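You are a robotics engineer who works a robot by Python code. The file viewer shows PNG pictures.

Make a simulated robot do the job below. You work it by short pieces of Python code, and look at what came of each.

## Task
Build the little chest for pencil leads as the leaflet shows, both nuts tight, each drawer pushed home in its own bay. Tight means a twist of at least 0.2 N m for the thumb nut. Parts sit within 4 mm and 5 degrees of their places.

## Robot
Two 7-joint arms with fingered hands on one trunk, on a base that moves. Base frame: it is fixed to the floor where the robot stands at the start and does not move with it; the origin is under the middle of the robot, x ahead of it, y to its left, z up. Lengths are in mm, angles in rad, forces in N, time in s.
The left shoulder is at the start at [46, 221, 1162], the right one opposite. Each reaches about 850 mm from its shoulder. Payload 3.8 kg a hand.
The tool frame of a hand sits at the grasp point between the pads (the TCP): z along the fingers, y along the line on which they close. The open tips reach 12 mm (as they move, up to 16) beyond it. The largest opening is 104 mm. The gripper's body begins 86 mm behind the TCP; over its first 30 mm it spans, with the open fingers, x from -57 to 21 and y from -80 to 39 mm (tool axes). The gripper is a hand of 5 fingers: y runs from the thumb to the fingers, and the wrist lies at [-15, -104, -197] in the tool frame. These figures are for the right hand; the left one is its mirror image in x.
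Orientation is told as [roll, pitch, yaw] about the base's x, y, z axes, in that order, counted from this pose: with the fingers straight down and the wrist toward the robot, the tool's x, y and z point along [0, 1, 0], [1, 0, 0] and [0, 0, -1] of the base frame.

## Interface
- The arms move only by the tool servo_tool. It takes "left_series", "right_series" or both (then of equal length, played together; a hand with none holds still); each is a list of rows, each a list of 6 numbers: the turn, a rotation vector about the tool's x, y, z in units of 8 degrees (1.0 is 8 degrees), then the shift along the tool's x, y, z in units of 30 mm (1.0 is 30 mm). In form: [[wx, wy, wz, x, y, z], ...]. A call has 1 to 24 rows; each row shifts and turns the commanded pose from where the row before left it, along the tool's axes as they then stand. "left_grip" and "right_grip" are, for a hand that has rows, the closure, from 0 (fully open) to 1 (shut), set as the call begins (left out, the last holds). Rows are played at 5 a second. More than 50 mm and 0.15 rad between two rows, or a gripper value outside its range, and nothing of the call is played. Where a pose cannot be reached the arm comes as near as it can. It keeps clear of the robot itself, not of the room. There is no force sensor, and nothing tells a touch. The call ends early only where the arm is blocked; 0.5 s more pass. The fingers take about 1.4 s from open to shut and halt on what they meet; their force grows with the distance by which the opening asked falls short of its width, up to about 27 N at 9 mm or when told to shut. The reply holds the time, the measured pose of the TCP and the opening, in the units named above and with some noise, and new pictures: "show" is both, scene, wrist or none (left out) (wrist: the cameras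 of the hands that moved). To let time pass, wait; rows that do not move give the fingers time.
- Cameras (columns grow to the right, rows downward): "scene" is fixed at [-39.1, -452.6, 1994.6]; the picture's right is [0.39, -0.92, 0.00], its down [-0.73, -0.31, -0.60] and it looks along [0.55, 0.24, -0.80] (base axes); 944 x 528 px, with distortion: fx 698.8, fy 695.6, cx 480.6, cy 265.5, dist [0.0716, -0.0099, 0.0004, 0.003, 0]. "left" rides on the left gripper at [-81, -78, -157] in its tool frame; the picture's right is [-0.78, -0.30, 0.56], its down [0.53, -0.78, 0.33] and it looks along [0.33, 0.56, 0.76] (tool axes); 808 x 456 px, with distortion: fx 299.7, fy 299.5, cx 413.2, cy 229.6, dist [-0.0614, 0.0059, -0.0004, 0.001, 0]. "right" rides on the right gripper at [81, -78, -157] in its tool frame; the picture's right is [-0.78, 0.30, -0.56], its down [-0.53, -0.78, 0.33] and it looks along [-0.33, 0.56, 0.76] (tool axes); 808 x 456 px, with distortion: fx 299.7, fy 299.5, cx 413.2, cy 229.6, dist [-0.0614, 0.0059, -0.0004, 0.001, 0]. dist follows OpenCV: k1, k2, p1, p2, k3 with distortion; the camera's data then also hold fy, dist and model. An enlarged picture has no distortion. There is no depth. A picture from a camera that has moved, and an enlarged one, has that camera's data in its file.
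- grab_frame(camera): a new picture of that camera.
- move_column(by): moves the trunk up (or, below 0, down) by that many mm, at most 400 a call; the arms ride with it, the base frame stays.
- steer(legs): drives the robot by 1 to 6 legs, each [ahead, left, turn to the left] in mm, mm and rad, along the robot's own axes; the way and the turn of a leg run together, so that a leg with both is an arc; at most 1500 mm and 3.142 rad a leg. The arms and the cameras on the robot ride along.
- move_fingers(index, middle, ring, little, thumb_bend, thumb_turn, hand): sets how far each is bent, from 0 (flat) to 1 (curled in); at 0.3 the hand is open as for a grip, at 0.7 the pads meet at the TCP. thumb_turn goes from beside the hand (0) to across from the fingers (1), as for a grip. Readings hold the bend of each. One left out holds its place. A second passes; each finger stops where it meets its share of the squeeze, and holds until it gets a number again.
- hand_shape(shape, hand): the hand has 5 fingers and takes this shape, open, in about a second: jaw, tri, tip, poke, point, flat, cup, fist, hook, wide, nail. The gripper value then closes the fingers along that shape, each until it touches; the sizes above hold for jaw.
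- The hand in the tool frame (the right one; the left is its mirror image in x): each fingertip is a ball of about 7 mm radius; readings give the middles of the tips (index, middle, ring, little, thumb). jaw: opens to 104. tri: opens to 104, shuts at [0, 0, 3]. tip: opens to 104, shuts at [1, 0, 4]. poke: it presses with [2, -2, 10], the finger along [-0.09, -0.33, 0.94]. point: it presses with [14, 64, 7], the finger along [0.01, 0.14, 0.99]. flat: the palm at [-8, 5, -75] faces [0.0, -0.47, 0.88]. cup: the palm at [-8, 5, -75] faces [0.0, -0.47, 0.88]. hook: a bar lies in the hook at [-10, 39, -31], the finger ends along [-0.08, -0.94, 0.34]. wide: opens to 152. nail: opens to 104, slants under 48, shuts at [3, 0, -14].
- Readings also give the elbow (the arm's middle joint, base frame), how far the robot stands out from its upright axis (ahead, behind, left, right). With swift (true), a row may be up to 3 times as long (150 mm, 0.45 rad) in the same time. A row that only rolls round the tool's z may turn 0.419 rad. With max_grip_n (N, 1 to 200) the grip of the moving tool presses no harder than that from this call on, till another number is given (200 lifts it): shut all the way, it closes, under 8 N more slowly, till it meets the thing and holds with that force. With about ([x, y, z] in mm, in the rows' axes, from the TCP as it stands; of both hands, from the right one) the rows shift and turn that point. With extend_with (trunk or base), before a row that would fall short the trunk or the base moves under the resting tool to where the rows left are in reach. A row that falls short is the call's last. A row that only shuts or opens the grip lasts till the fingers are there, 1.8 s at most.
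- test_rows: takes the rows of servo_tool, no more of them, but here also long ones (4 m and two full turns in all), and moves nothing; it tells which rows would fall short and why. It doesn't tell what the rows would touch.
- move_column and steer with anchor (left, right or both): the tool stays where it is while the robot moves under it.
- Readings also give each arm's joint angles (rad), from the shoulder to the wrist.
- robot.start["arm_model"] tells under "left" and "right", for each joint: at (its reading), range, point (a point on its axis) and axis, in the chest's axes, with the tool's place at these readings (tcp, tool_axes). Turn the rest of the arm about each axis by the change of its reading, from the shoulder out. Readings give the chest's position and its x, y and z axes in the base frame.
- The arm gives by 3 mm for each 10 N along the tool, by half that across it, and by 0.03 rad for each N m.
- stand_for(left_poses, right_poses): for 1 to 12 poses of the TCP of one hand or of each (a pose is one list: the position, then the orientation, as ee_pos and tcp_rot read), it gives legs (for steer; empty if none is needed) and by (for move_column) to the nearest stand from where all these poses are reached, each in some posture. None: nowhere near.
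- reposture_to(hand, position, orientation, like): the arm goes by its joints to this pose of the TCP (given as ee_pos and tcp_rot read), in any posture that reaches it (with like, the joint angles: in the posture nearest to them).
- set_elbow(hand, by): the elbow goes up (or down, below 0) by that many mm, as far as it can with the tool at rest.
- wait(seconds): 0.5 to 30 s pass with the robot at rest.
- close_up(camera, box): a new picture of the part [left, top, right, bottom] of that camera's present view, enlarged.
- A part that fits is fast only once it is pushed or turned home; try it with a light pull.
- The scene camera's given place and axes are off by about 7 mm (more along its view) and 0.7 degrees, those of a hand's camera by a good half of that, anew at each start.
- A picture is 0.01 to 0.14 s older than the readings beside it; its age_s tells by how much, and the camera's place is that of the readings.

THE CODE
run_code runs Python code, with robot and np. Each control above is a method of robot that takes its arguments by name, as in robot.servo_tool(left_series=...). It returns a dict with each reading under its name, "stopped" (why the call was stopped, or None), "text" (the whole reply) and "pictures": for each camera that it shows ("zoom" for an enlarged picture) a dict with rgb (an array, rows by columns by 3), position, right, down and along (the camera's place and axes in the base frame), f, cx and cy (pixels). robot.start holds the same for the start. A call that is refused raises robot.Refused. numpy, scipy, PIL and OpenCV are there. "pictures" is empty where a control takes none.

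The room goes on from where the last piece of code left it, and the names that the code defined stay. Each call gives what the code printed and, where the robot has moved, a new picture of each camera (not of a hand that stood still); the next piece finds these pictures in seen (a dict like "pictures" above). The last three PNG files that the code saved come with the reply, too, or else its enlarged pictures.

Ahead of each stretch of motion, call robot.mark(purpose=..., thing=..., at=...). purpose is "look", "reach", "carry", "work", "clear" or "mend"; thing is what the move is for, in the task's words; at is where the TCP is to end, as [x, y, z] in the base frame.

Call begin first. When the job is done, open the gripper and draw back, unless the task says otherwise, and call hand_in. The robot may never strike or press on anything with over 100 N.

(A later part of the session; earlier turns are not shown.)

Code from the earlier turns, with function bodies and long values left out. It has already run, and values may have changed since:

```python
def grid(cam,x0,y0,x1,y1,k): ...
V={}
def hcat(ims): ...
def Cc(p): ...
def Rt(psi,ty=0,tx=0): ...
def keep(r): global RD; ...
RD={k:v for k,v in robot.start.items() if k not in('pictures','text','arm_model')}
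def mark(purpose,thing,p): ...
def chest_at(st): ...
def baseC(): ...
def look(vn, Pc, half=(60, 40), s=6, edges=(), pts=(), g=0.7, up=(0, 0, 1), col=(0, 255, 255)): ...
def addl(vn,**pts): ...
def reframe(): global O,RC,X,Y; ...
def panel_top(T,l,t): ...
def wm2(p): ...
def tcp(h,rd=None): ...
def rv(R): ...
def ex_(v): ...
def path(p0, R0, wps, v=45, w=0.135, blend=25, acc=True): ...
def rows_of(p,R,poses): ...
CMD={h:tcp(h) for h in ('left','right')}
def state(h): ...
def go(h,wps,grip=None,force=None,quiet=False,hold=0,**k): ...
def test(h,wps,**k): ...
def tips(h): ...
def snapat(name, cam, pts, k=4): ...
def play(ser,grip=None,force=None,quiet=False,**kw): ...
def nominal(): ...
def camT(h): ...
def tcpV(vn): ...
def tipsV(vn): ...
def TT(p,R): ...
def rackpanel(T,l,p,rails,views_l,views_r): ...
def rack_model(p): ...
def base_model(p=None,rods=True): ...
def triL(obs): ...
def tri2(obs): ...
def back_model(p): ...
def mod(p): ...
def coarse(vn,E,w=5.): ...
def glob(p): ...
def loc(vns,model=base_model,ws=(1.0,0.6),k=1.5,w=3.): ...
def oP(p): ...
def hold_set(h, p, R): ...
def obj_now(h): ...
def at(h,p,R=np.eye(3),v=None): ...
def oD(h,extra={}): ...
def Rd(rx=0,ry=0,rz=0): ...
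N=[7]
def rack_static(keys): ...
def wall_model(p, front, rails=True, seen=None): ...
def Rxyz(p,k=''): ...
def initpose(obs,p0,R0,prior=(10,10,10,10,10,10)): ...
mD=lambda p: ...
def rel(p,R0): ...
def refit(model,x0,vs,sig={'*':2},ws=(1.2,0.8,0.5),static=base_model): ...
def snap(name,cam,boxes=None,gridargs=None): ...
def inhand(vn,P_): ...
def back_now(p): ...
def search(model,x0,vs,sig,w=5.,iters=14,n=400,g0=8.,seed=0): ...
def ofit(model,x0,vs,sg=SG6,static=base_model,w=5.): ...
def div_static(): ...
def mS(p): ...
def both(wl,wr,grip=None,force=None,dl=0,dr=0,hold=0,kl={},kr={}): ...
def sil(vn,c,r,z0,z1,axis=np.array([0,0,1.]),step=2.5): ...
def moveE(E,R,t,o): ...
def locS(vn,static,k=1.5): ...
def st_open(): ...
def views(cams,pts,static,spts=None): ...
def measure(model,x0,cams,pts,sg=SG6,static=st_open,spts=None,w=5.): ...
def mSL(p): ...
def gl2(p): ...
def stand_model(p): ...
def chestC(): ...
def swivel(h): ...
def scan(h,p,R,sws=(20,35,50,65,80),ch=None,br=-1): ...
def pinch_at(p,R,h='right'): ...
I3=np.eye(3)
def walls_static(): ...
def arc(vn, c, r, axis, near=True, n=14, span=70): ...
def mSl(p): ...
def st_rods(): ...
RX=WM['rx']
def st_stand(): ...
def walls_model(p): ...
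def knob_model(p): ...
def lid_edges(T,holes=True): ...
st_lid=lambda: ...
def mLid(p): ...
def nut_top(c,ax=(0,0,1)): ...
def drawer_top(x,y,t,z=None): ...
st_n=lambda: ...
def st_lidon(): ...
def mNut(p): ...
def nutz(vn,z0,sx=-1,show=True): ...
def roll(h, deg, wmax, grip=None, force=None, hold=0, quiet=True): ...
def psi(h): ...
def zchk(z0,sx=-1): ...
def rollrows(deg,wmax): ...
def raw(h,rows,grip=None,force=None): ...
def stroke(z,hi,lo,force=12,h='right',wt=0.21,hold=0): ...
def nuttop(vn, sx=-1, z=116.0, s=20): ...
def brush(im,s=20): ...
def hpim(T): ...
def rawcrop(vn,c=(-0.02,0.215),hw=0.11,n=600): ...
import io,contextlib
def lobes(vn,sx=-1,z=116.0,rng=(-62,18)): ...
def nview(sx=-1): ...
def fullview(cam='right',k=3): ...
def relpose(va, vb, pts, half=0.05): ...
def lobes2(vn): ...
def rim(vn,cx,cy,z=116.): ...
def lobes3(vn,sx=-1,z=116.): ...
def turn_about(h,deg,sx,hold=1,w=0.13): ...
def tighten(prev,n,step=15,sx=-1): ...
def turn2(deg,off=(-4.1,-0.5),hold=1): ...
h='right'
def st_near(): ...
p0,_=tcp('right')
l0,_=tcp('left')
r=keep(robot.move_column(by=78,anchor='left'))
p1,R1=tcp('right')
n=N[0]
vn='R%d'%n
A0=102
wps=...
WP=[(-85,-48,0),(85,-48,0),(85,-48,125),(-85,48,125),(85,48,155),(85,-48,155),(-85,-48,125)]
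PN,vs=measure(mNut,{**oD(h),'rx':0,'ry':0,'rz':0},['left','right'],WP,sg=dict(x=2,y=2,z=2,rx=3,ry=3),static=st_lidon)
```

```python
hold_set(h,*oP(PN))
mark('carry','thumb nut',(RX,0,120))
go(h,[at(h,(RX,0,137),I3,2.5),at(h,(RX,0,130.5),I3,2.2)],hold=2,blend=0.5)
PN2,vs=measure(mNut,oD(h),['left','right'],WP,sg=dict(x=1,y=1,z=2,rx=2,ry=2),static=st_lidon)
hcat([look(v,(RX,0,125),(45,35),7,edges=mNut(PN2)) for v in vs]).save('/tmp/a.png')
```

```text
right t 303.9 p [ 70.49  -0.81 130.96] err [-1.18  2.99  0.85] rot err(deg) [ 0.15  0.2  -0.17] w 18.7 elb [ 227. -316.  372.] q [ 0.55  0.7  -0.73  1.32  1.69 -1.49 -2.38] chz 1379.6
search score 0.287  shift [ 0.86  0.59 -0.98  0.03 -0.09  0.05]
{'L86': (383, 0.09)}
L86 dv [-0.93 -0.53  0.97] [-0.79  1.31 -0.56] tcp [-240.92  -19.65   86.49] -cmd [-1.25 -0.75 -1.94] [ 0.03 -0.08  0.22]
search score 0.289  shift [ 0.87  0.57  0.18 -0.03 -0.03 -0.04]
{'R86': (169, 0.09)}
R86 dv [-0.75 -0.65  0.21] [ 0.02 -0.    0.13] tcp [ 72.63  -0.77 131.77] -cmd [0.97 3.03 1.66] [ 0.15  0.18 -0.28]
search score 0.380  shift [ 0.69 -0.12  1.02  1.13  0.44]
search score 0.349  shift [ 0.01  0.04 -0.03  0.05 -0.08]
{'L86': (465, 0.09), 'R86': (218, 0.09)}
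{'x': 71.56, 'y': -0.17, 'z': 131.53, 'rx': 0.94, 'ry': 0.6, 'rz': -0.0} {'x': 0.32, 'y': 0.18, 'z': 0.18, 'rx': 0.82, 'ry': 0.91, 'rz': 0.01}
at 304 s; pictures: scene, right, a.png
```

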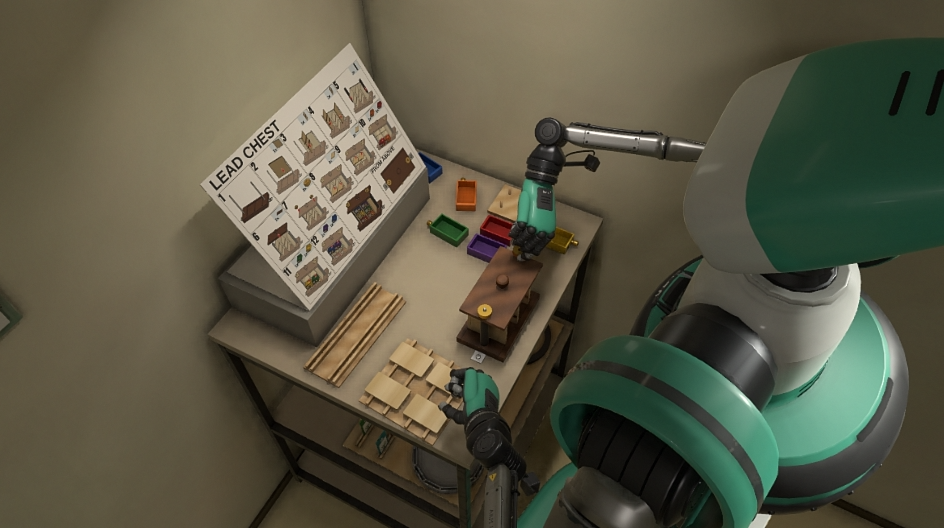

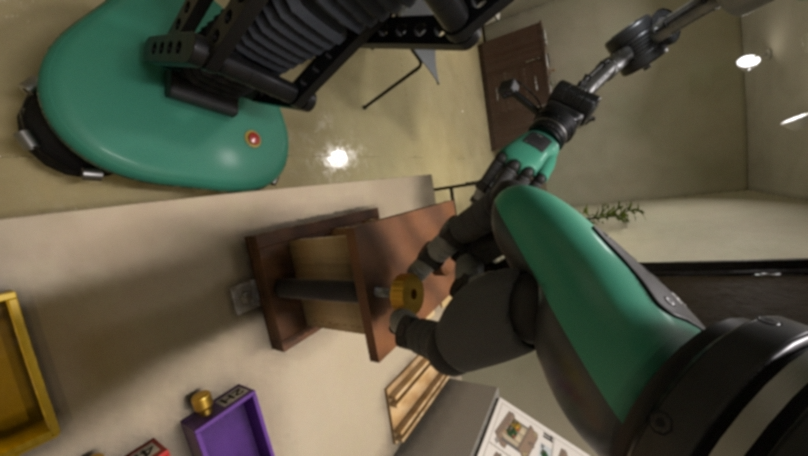

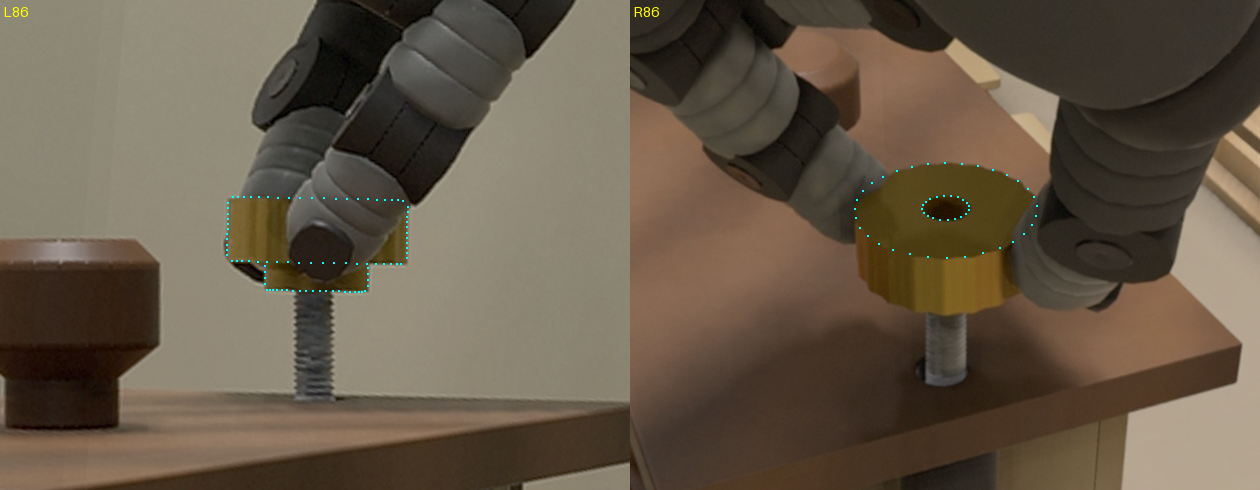

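```python
go(h,[at(h,(RX-0.3,0.1,127),Rd(-0.5,-0.3),2.5),at(h,(RX-0.3,0.1,117.6),Rd(-0.5,-0.3),2.5)],hold=2,blend=0)
PN3,vs=measure(mNut,{**oD(h),'z':119.5,'rx':0,'ry':0},['left','right'],WP,sg=dict(x=1,y=1,z=1.5,rx=2,ry=2),static=st_lidon)
hcat([look(v,(RX,0,118),(45,35),7,edges=mNut(PN3)) for v in vs]).save('/tmp/a.png')
```

```text
right t 306.0 p [ 70.43  -1.41 119.46] err [-0.93  2.29  2.22] rot err(deg) [ 0.22  0.21 -0.32] w 19.5 elb [ 222. -308.  370.] q [ 0.55  0.68 -0.74  1.28  1.68 -1.49 -2.4 ] chz 1379.6
search score 0.270  shift [ 0.94  0.08 -1.01  0.06 -0.1   0.11]
{'L87': (376, 0.1)}
L87 dv [-0.98 -0.46  0.88] [-0.66  1.33 -0.8 ] tcp [-241.11  -19.71   86.47] -cmd [-1.45 -0.81 -1.96] [ 0.04 -0.1   0.21]
search score 0.216  shift [ 0.7  -1.82 -0.84 -0.   -0.07 -0.02]
{'R87': (137, 0.09)}
R87 dv [-0.92  1.66  0.61] [ 0.46  1.06 -0.83] tcp [ 70.85   0.4  118.52] -cmd [-0.51  4.1   1.27] [ 0.21  0.34 -0.35]
search score 0.317  shift [ 0.77  0.37  0.71  0.49 -1.31]
search score 0.299  shift [ 0.01  0.03 -0.05  0.04  0.04]
{'L87': (452, 0.1), 'R87': (184, 0.12)}
{'x': 71.32, 'y': 0.49, 'z': 120.14, 'rx': 0.23, 'ry': -1.08, 'rz': -0.0} {'x': 0.34, 'y': 0.2, 'z': 0.17, 'rx': 0.87, 'ry': 0.93, 'rz': 0.01}
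at 306 s; pictures: scene, right, a.png
```

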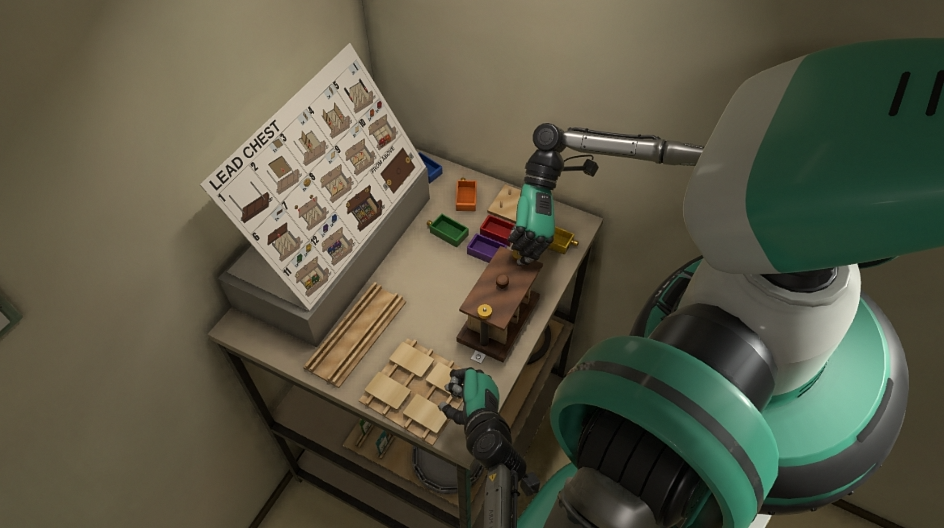

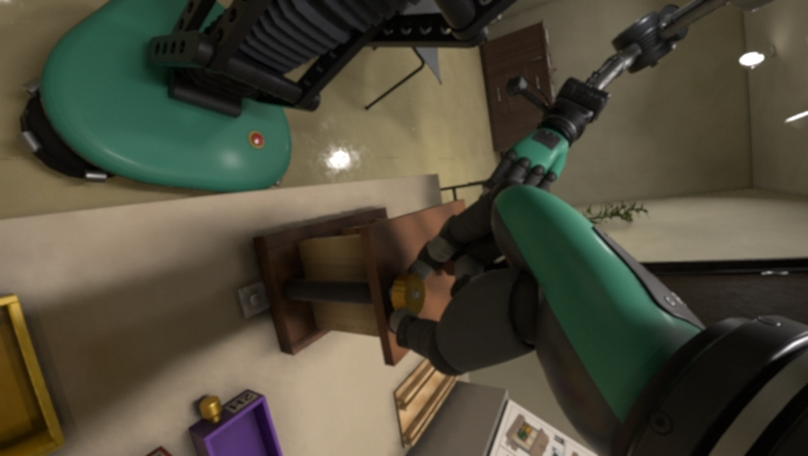

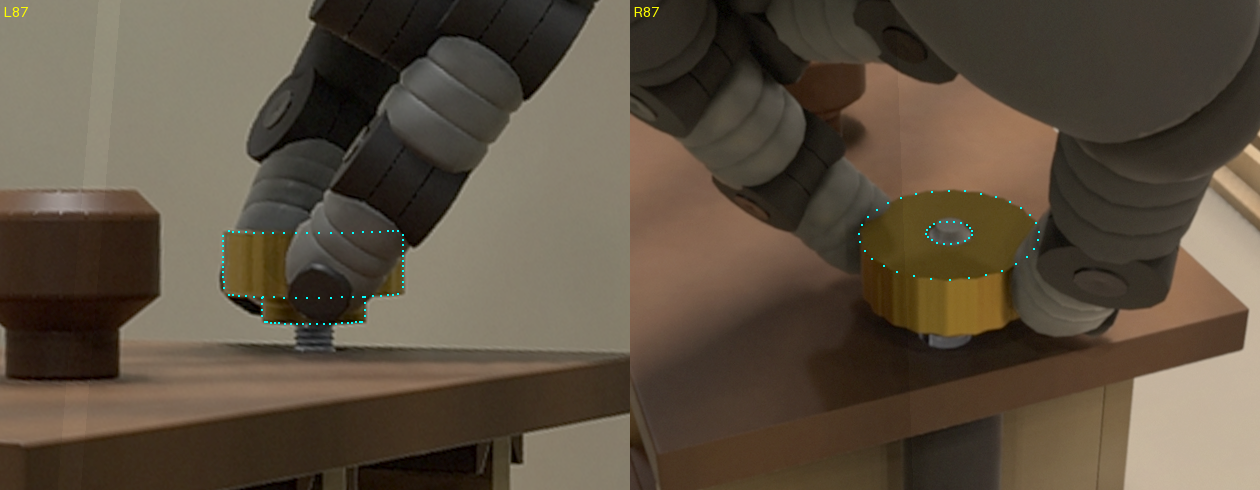

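```python
c,R=CMD[h]; print(tips(h)[[0,4]].mean(0), R@tips(h)[[0,4]].mean(0), R@[0,-1.5,3.9])
ax=c+R@[0,-1.5,3.9]
bias=np.array([RX-ax[0],0-ax[1],1.1]); print('bias',bias)
CMD[h]=(c+bias,R); c=c+bias; ax=ax+bias
mark('work','thumb nut',(RX,0,118))
wps=[(ax+Rd(rz=-a)@(c-ax)-[0,0,a/360],Rd(rz=-a)@R) for a in np.arange(20,161,20)]
test(h,wps,w=0.145,blend=0); go(h,wps,hold=2,w=0.145,blend=0)
def zchk(z0,sx=-1):
    vs=views(['left'],[(sx*RX-20,-45,95),(sx*RX+20,45,135),(85,-48,110),(-85,48,110),(-85,-48,0)],st_lidon); a,ia=nutz(vs[0],z0,sx); ia.save('/tmp/a.png'); return a
NUTON=[-1,1]; a=zchk(119.7,1)
```

```text
[-0.2  -1.25  3.3 ] [-0.19  2.02 -2.9 ] [-0.07  2.24 -3.53]
bias [-0.35  1.47  1.1 ]
21 rows: every row is in reach
right t 310.7 p [ 71.07   2.04 118.06] err [ 0.96 -0.03  0.16] rot err(deg) [ 0.44 -0.21 -0.46] w 17.8 elb [  76. -357.  280.] q [ 0.15  0.18 -0.61  1.7  -0.57 -1.59  0.74] chz 1381.7
search score 0.279  shift [ 0.52 -0.3  -0.49  0.03 -0.1   0.1 ]
{'L88': (371, 0.09)}
L88 dv [-0.5   0.08  0.51] [-0.42  1.63 -0.95] tcp [-240.91  -20.4    86.77] -cmd [-1.24 -1.5  -1.66] [ 0.1  -0.09  0.22]
search score 0.201  shift [ 0.31 -0.09 -0.32]
{'L88': (65, 0.07)}
L88 {'x': 70.94, 'y': 0.35, 'z': 119.6, 'rx': -0.06, 'ry': -0.0, 'rz': 0.0}
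at 311 s; pictures: scene, right, a.png
```

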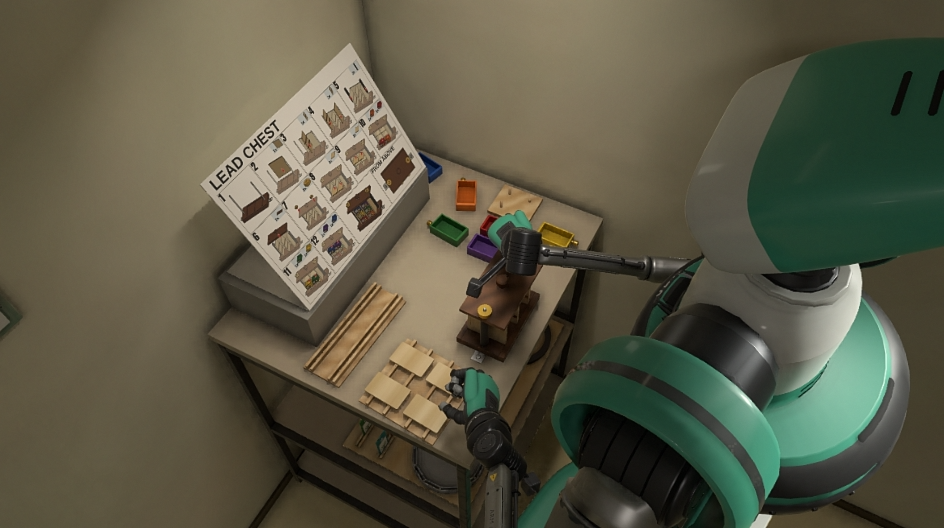

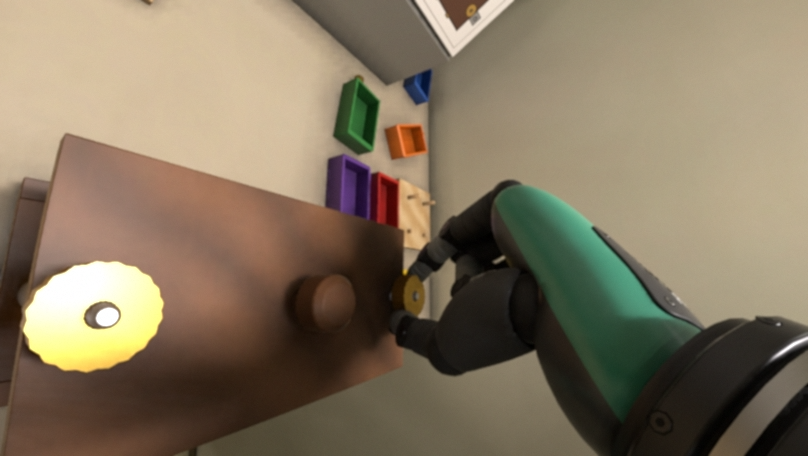

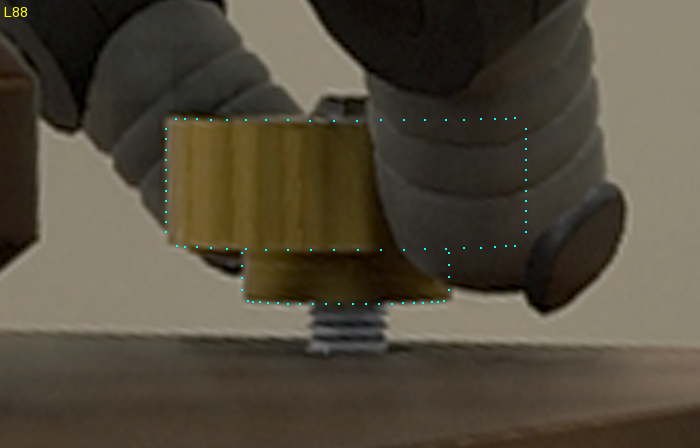

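```python
mark('work','thumb nut',(RX,0,118))
go(h,[(None,None)],grip=0.6,quiet=True)
go(h,[((RX,0,120.3),Rt(90))],w=0.148,quiet=True)
raw(h,rollrows(-145,0.27)); state(h)
raw(h,[[0]*6]+rollrows(110,0.21)[:-1],1,12); state(h)
```

```text
right t 316.8 p [ 70.18   1.98 120.76] err [-0.76  1.98  0.46] rot err(deg) [ 0.12  0.27 -0.39] w 41.5 elb [ 166. -224.  390.] q [ 0.83  0.41 -0.95  0.99  1.36 -1.84 -2.29] chz 1380.0
right t 320.5 p [ 70.11   1.57 121.06] err [-0.83  1.57  0.76] rot err(deg) [ 0.31  0.34 -0.35] w 15.2 elb [ 232. -390.  354.] q [ 0.2   0.77 -0.54  1.76  1.05 -0.94 -0.5 ] chz 1379.6
at 321 s; pictures: scene, right
```

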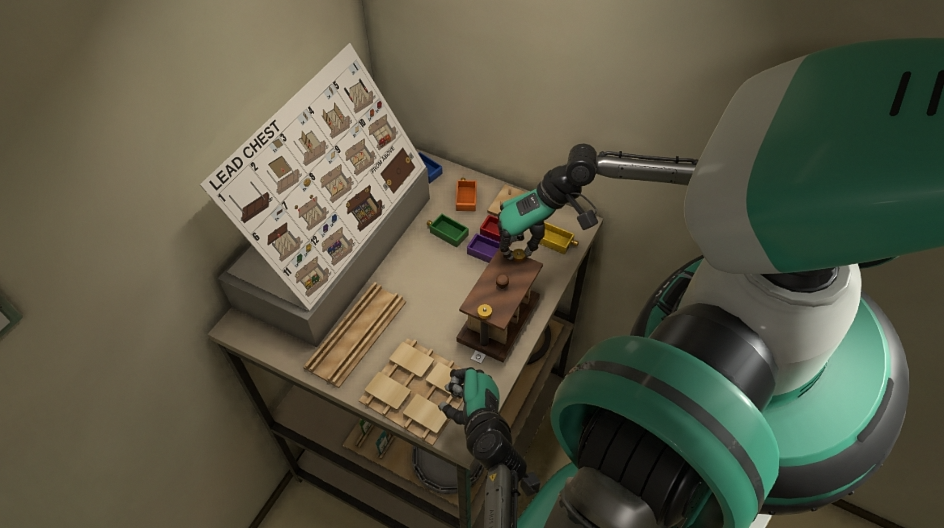

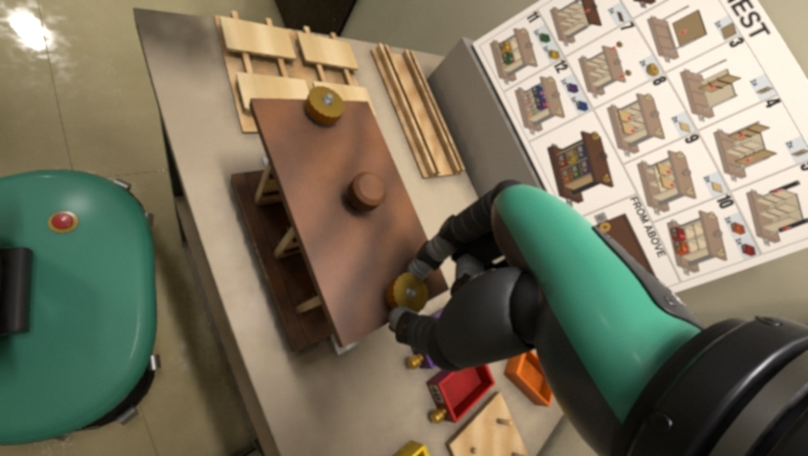

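```python
c,R=CMD[h]; CMD[h]=(c+[-0.7,1.5,0.6],R)
rows=rollrows(psi(h)-20,0.21); d=R.T@(np.array([RX,0,120.3])-CMD[h][0])/30; rows[0][3:]=[float(x) for x in d]
raw(h,rows); state(h)
zn=119.6-215/360
for k in range(2):
    stroke(zn+0.5,235,20,hold=k); zn-=215/360
a=zchk(zn,1); print(zn)
```

```text
right t 323.2 p [ 71.03  -1.37 119.76] err [ 0.09 -1.37 -0.54] rot err(deg) [ 0.22  0.08 -0.26] w 16.0 elb [  77. -361.  280.] q [ 0.13  0.18 -0.5   1.75 -0.43 -1.72  1.44] chz 1379.7
t 327.9 333.2 w 37.3 18.4 err [ 0.8  -0.21 -0.14] [ 0.07  0.15 -0.6 ] q6 -1.731 elb [ 173. -225.  401.] [  86. -358.  283.]
t 337.9 343.6 w 39.5 18.9 err [ 1.48 -1.17  0.36] [ 0.18  0.19 -0.14] q6 -1.744 elb [ 174. -219.  402.] [  97. -358.  283.]
search score 0.275  shift [ 0.38 -0.08 -0.62  0.04 -0.12  0.06]
{'L89': (362, 0.09)}
L89 dv [-0.35  0.22  0.6 ] [-0.59  1.97 -1.12] tcp [-240.58  -20.08   86.63] -cmd [-0.91 -1.17 -1.8 ] [ 0.07 -0.07  0.21]
search score 0.321  shift [ 0.19 -0.05  0.04]
{'L89': (81, 0.01)}
L89 {'x': 70.94, 'y': 0.2, 'z': 117.8, 'rx': -0.04, 'ry': -0.0, 'rz': -0.0}
117.80833333333331
at 344 s; pictures: scene, right, a.png
```

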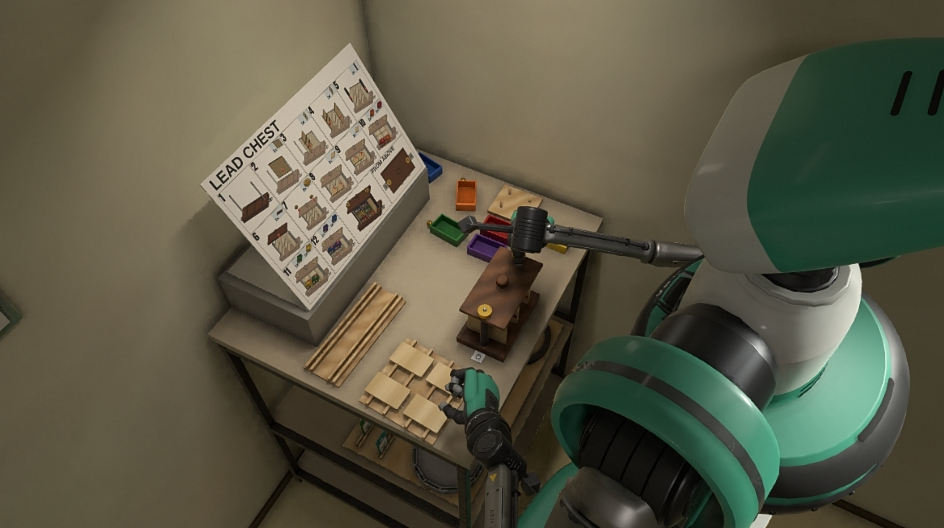

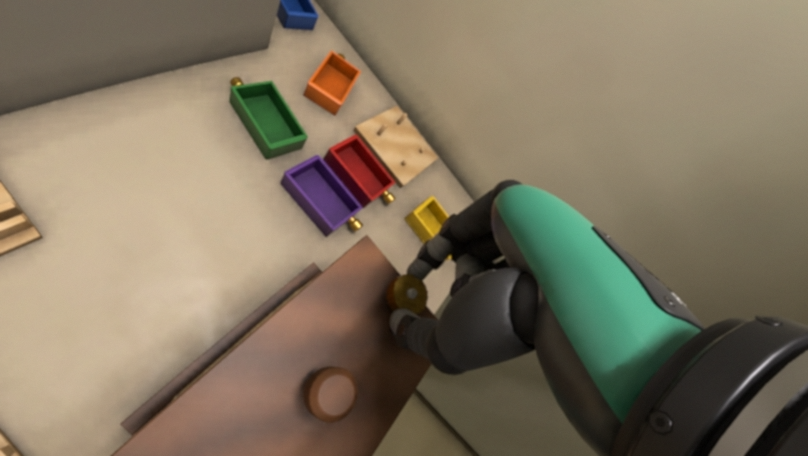

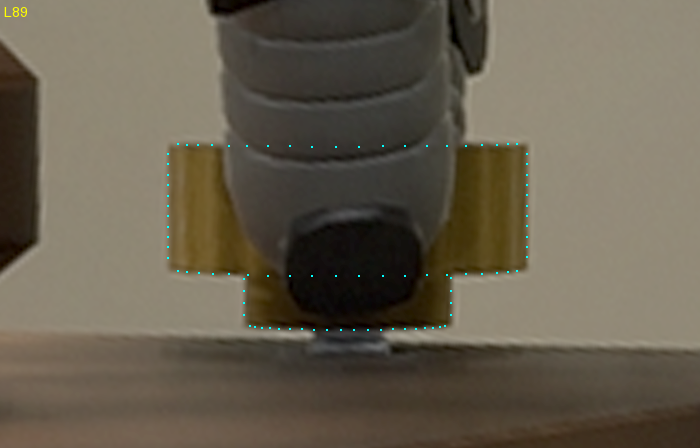

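```python
zn=117.8
for k in range(3):
    stroke(max(zn+0.4,116.7),235,20,hold=int(k==2)); zn-=215/360
a=zchk(zn,1); print(zn)
v=nview(); locS(v,st_lidon); PH=[lobes3(v,1)]
```

```text
t 348.4 353.7 w 37.0 17.9 err [ 0.22 -0.46  0.06] [ 0.21  0.26 -0.37] q6 -1.754 elb [ 174. -218.  405.] [ 109. -354.  292.]
t 358.2 363.6 w 40.0 17.5 err [ 1.36  3.04 -0.14] [0.65 0.06 0.2 ] q6 -1.754 elb [ 175. -216.  405.] [ 119. -351.  296.]
t 368.2 373.2 w 39.6 18.4 err [-0.1   1.12 -0.24] [0.1  0.22 0.14] q6 -1.766 elb [ 177. -217.  412.] [ 131. -346.  295.]
search score 0.283  shift [ 0.38 -0.5   0.16  0.07 -0.05  0.08]
{'L90': (372, 0.08)}
L90 dv [-0.31  0.32 -0.12] [-1.21  1.08 -0.65] tcp [-241.42  -19.55   86.79] -cmd [-1.76 -0.65 -1.64] [ 0.02 -0.01  0.28]
search score 0.287  shift [0.22 0.05 0.05]
{'L90': (81, 0.01)}
L90 {'x': 70.94, 'y': 0.19, 'z': 116.06, 'rx': -0.07, 'ry': 0.0, 'rz': -0.0}
116.00833333333331
search score 0.342  shift [ 1.24  2.34 -1.49  0.13 -0.09 -0.25]
{'R91': (76, 0.24)}
R91 dv [-1.11 -2.2   0.95] [-1.25  0.44  0.27] tcp [ 69.6    0.01 116.56] -cmd [-1.34  0.01 -0.45] [-0.02  0.34  0.24]
R91 psi 20 amp 0.18 phase -1.3 [(0.18, -1.5), (0.19, -1.1)]
at 373 s; pictures: scene, a.png
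```

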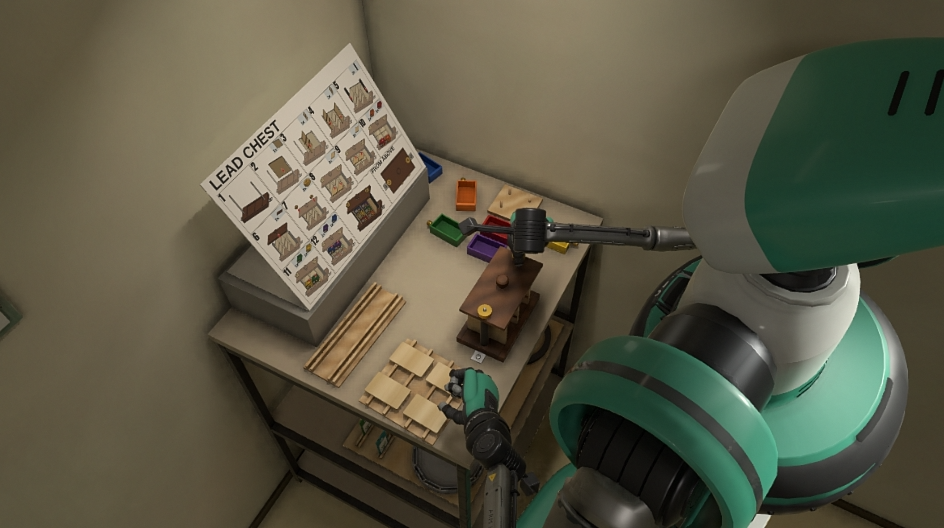

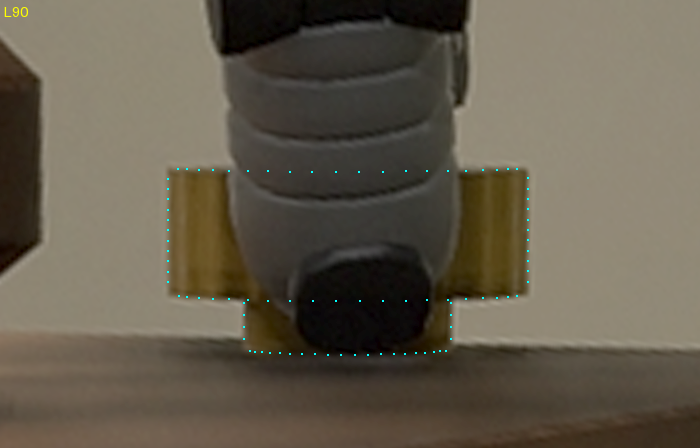

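```python
SX=1
mark('work','thumb nut',(RX,0,116.5))
rows=rollrows(-(200-20),0.27); rows[0][5]=float((CMD[h][0][2]-116.4)/30)
raw(h,[[0]*6]+rows,0.62)
raw(h,[[0]*6],1,22); state(h)
def track(deg=0):
    if deg: raw(h,rollrows(deg,0.14)+[[0]*6])
    v=nview()
    with contextlib.redirect_stdout(io.StringIO()): ph=lobes3(v,SX); locS(v,st_lidon)
    d=(PH[-1]-ph)%18; PH.append(ph); p,R=tcpV(v)
    print(v,'psi %.0f turned(mod 18) %.1f'%(psi(h),d),tips(h)[[0,4]].tolist(),RD['right_gripper_width'],'err',(tcp(h)[0]-CMD[h][0]).round(1),(p-CMD[h][0]).round(1),'rz %.2f %.2f'%(np.degrees(rv(tcp(h)[1]@CMD[h][1].T))[2],np.degrees(rv(R@CMD[h][1].T))[2]),'elbX',Cc(RD['right_elbow'])[0].round()); return v
vv=[track(),track(40)]
hcat([rawcrop(v,hw=0.13,n=500) for v in vv]).save('/tmp/a.png')
```

```text
right t 378.9 p [ 73.45  -0.19 115.46] err [ 2.51 -0.19 -0.94] rot err(deg) [0.09 0.09 0.23] w 21.8 elb [ 221. -263.  403.] q [ 0.81  0.65 -1.08  1.19  1.68 -1.45 -1.79] chz 1382.3
R92 psi 200 turned(mod 18) 0.6 [[-0.1, 17.1, 3.7], [0.6, -15.3, 2.0]] 21.8 err [ 2.5 -0.2 -0.9] [ 2.3 -0.1  0.2] rz 0.23 0.33 elbX 221.0
R93 psi 160 turned(mod 18) 12.8 [[5.0, 16.1, 4.2], [0.9, -16.6, 3.4]] 20.0 err [ 2.3  1.2 -0.5] [ 2.2 -0.7  0.5] rz 0.29 0.40 elbX 256.0
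at 380 s; pictures: scene, right, a.png
```

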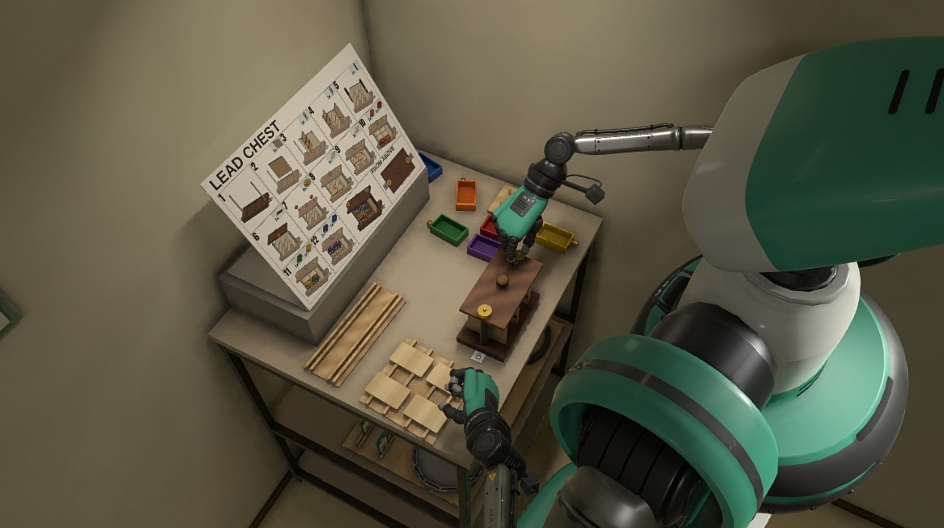

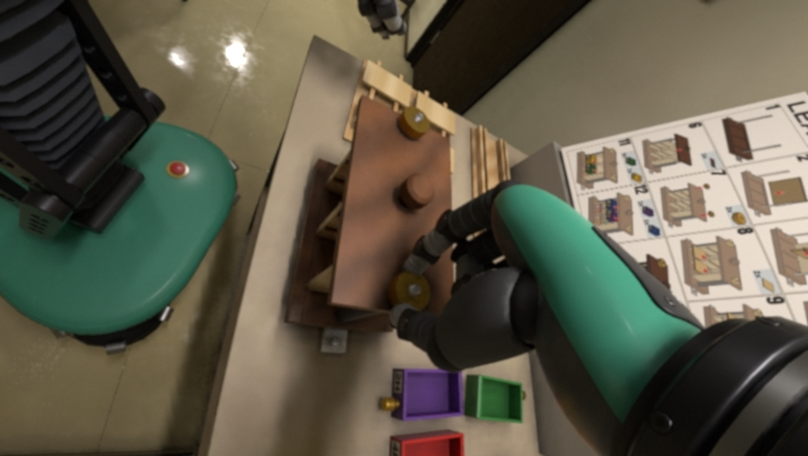

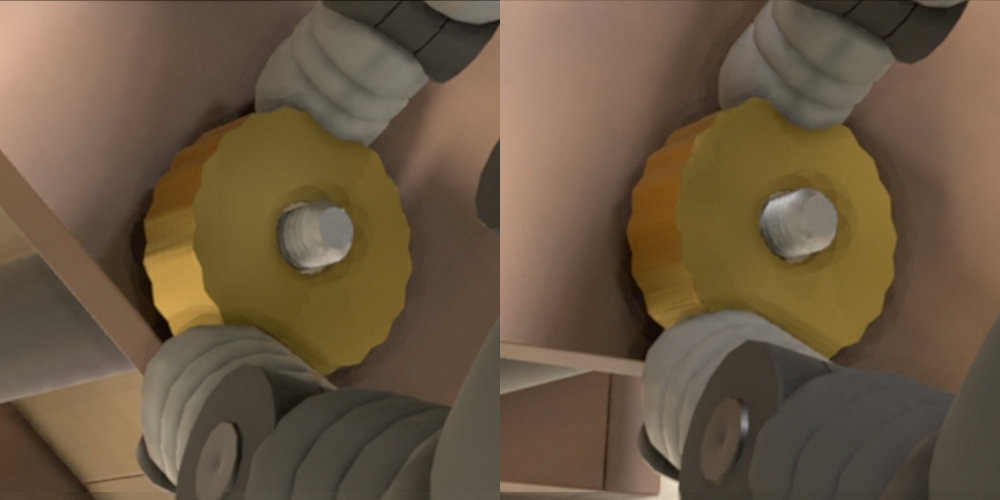

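```python
c,R=CMD[h]; CMD[h]=(c+[2.0,0,0],R)
go(h,[((RX,0,116.4),Rd(rz=-15)@R)],hold=1,quiet=True)
vv=[vv[-1],track()]
hcat([rawcrop(v,hw=0.13,n=500) for v in vv]).save('/tmp/a.png')
```

```text
R94 psi 145 turned(mod 18) 8.2 [[3.1, 16.2, 3.8], [5.4, -15.9, 2.9]] 20.1 err [1.7 1.1 0.2] [1.9 0.6 0.2] rz 0.51 0.40 elbX 267.0
at 382 s; pictures: scene, right, a.png
```

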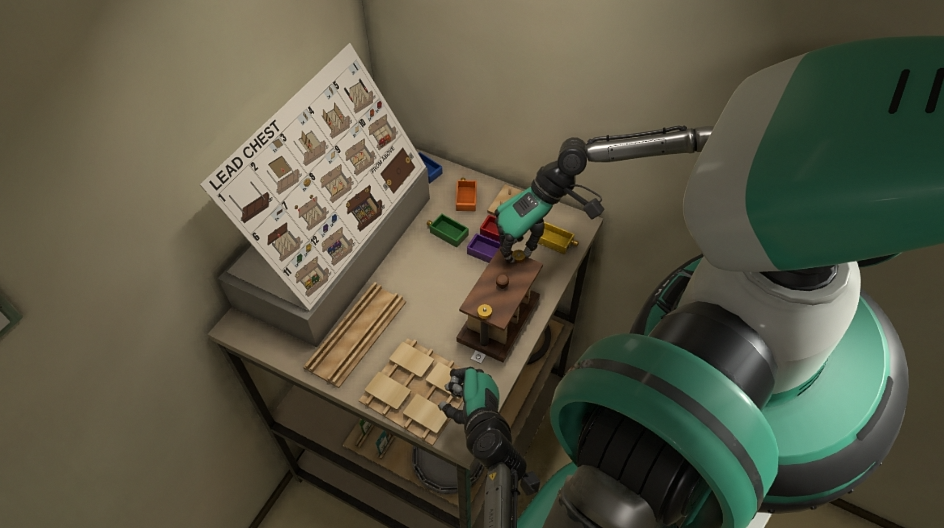

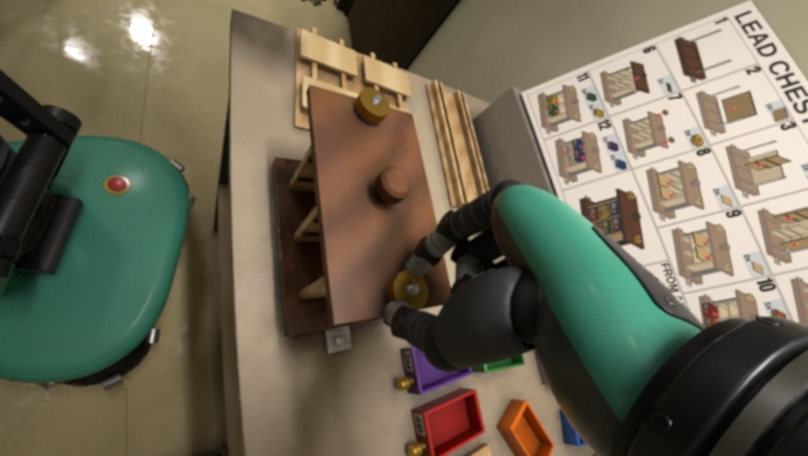

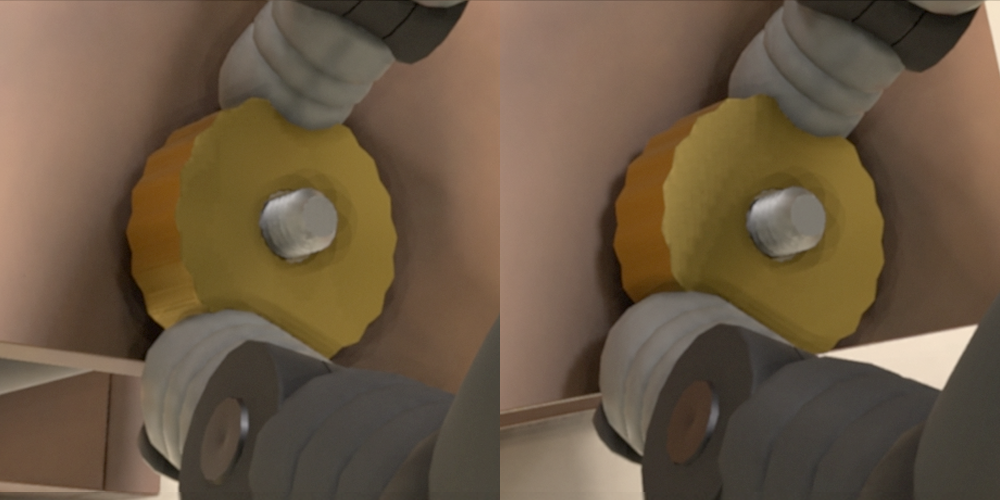

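```python
keep(robot.set_elbow(hand='right',by=-45))
c,R=CMD[h]; CMD[h]=(c+[1.0,0.5,0],R)
go(h,[((RX,0,116.4),Rd(rz=-30)@R)],hold=1,quiet=True)
vv=[vv[-1],track()]
hcat([rawcrop(v,hw=0.13,n=500) for v in vv]).save('/tmp/a.png')
```

```text
R95 psi 115 turned(mod 18) 0.1 [[2.4, 15.8, 3.7], [-1.3, -15.9, 3.0]] 18.3 err [-0.8 -1.1  0.8] [-0.9 -2.3  0.4] rz 0.43 0.43 elbX 236.0
at 385 s; pictures: scene, right, a.png
```

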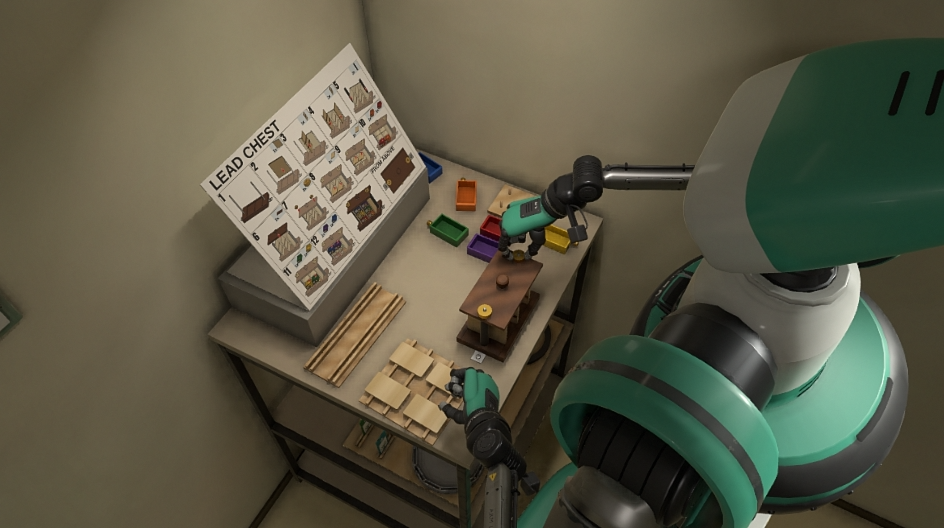

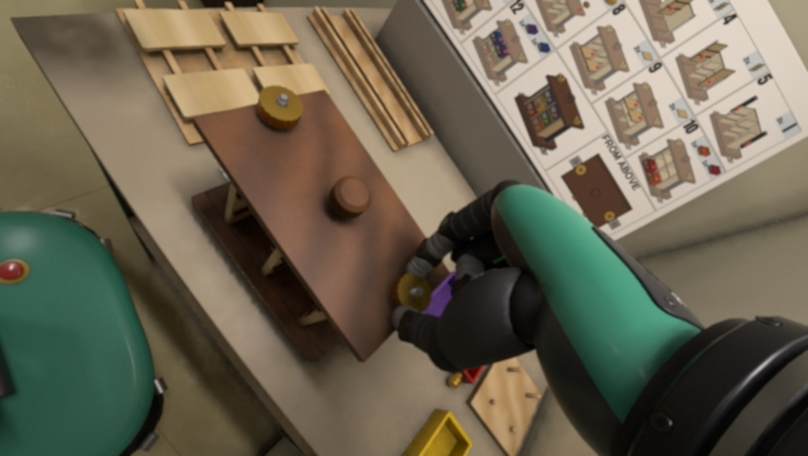

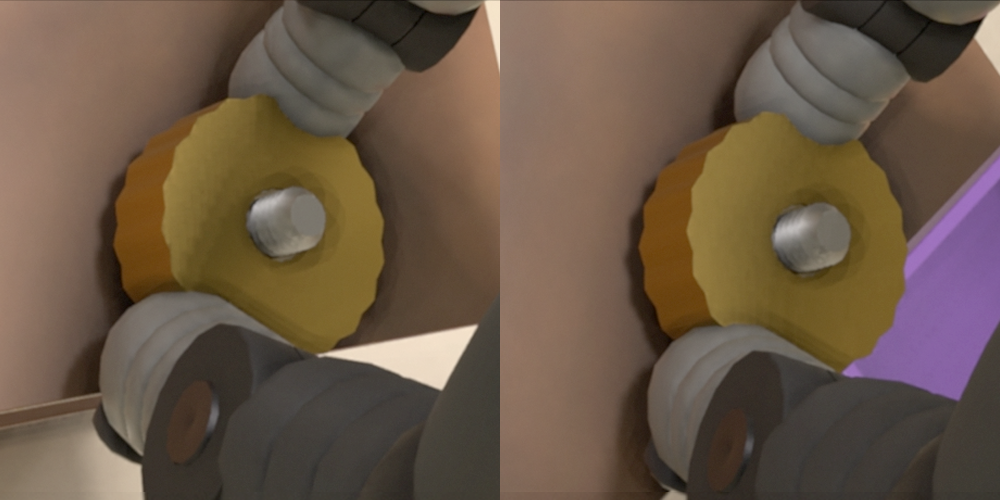

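```python
vv=[vv[-1]]
for k in range(3):
    vv.append(track(15)); d=(PH[-2]-PH[-1]+1)%18-1; t=tips(h)
    if d<5 or t[0,0]-t[4,0]>8 or RD['right_gripper_width']<15: break
hcat([rawcrop(v,hw=0.13,n=400) for v in vv]).save('/tmp/a.png')
```

```text
R96 psi 100 turned(mod 18) 15.2 [[2.4, 15.8, 3.7], [0.9, -16.7, 2.4]] 18.4 err [-1.  -1.1  0.7] [-1.6 -2.6  0.9] rz 0.30 0.51 elbX 216.0
R97 psi 85 turned(mod 18) 8.8 [[2.4, 15.8, 3.7], [-2.4, -17.4, 2.5]] 18.7 err [-0.9  0.3  0.8] [-1.1 -0.8 -1.4] rz 0.69 0.84 elbX 191.0
R98 psi 70 turned(mod 18) 6.0 [[0.8, 10.7, 3.4], [10.7, 10.1, -8.0]] 11.7 err [-3.5  5.7  0.1] [-4.8  5.3  1.9] rz 0.57 0.55 elbX 156.0
at 389 s; pictures: scene, right, a.png
```

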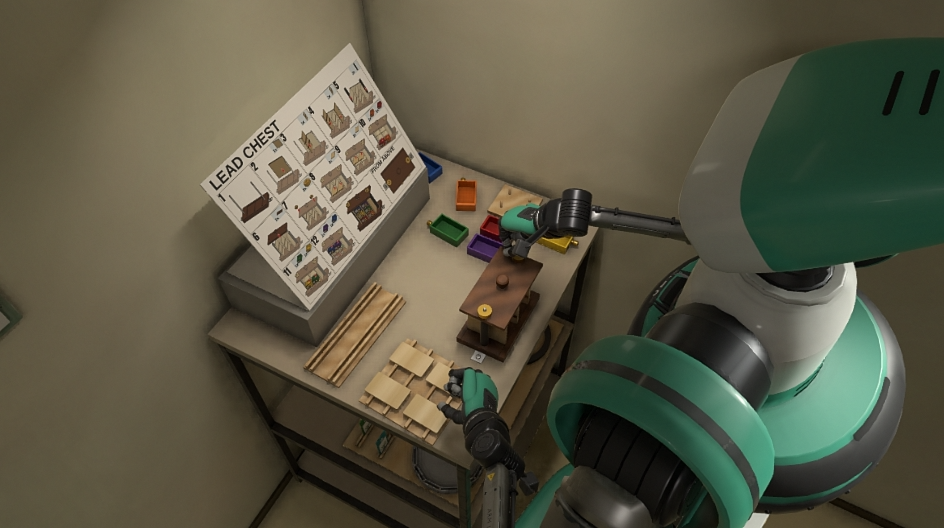

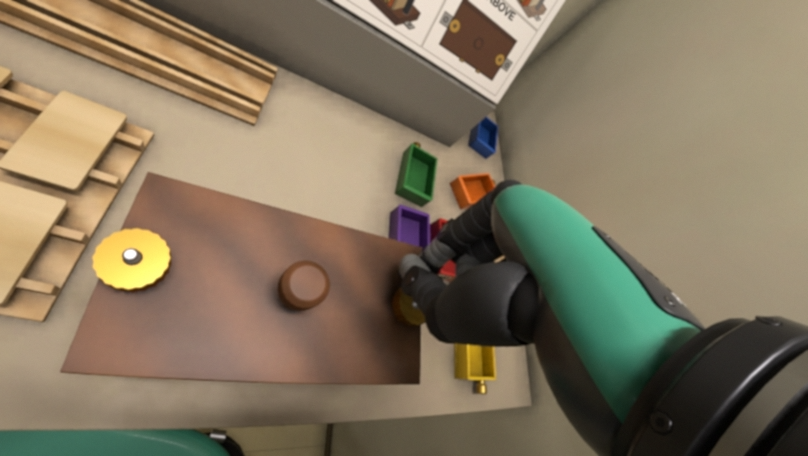

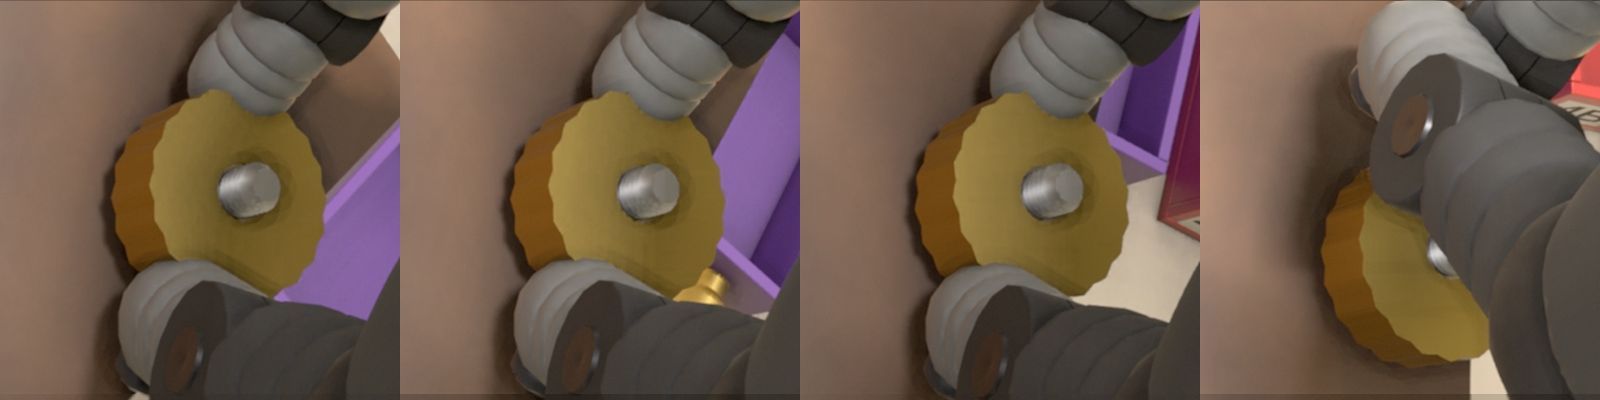

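```python
mark('mend','thumb nut',(RX,0,138))
go(h,[((RX-2,4,125),None,8),((RX,1,138),None,10)],grip=0.55,force=12,hold=1)
v=nview(); locS(v,st_lidon); PH.append(lobes3(v,1)); print(PH)
keep(robot.hand_shape(shape='tri',hand='right'))
Rg=Rt(175)
mark('reach','thumb nut',(RX,0,116.5))
go(h,[(np.array((RX,0,131))-Rg@[0,1,0],Rt(150)),(np.array((RX,0,118))-Rg@[0,1,0],Rg,5)],grip=0.58,w=0.148,blend=3,hold=2)
vs=views(['left','right'],WP,st_lidon)
p,R=tcpV(vs[1]); print('nut in tool',R.T@(np.array([RX,0,116])-p),tips(h)[[0,1,4]].tolist())
hcat([look(v,(RX,0,115),(45,35),7) for v in vs]).save('/tmp/a.png')
```

```text
right t 390.4 p [ 68.62  -0.04 138.36] err [-2.32 -1.04  0.36] rot err(deg) [0.17 0.12 0.56] w 47.4 elb [ 159. -412.  300.] q [ 0.02  0.5  -0.45  2.    0.03 -1.27  0.75] chz 1379.4
search score 0.394  shift [ 1.19  0.9  -0.17 -0.04 -0.13 -0.03]
{'R99': (114, 0.1)}
R99 dv [-1.43 -0.69  0.28] [-0.12  1.04  0.06] tcp [ 67.78  -0.23 138.86] -cmd [-3.16 -1.23  0.86] [0.21 0.15 0.53]
R99 psi 70 amp 0.18 phase 1.2 [(0.18, 1.2), (0.19, 1.1)]
[np.float64(-1.3043171101373743), np.float64(-1.8923514348116348), np.float64(3.261731885182312), np.float64(-4.9743629031169325), np.float64(-5.088231290707821), np.float64(-2.2798550385239245), np.float64(6.949404264536376), np.float64(0.9854600903678206), np.float64(1.1621445079681194)]
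right t 394.6 p [ 69.04  -1.62 117.96] err [-2.89 -1.53 -0.04] rot err(deg) [-0.09  0.3  -0.04] w 44.1 elb [ 225. -320.  368.] q [ 0.52  0.69 -0.72  1.42  1.49 -1.31 -1.39] chz 1379.4
search score 0.281  shift [ 0.7  -0.29 -0.58  0.08 -0.09  0.11]
{'L100': (363, 0.09)}
L100 dv [-0.66 -0.07  0.39] [-0.86  1.09 -0.97] tcp [-241.    -20.22   86.52] -cmd [-1.34 -1.31 -1.91] [ 0.06 -0.1   0.33]
search score 0.277  shift [ 1.7  -0.36  0.5  -0.01  0.03 -0.01]
{'R100': (147, 0.06)}
R100 dv [-1.61  0.33 -0.32] [ 0.24 -0.13 -0.11] tcp [ 70.63  -1.18 118.72] -cmd [-1.3  -1.09  0.72] [0.07 0.28 0.02]
nut in tool [-1.2  -0.22  2.72] [[9.4, 28.8, 3.7], [-9.5, 27.9, 3.0], [-0.2, -30.5, 3.0]]
at 395 s; pictures: scene, right, a.png
```

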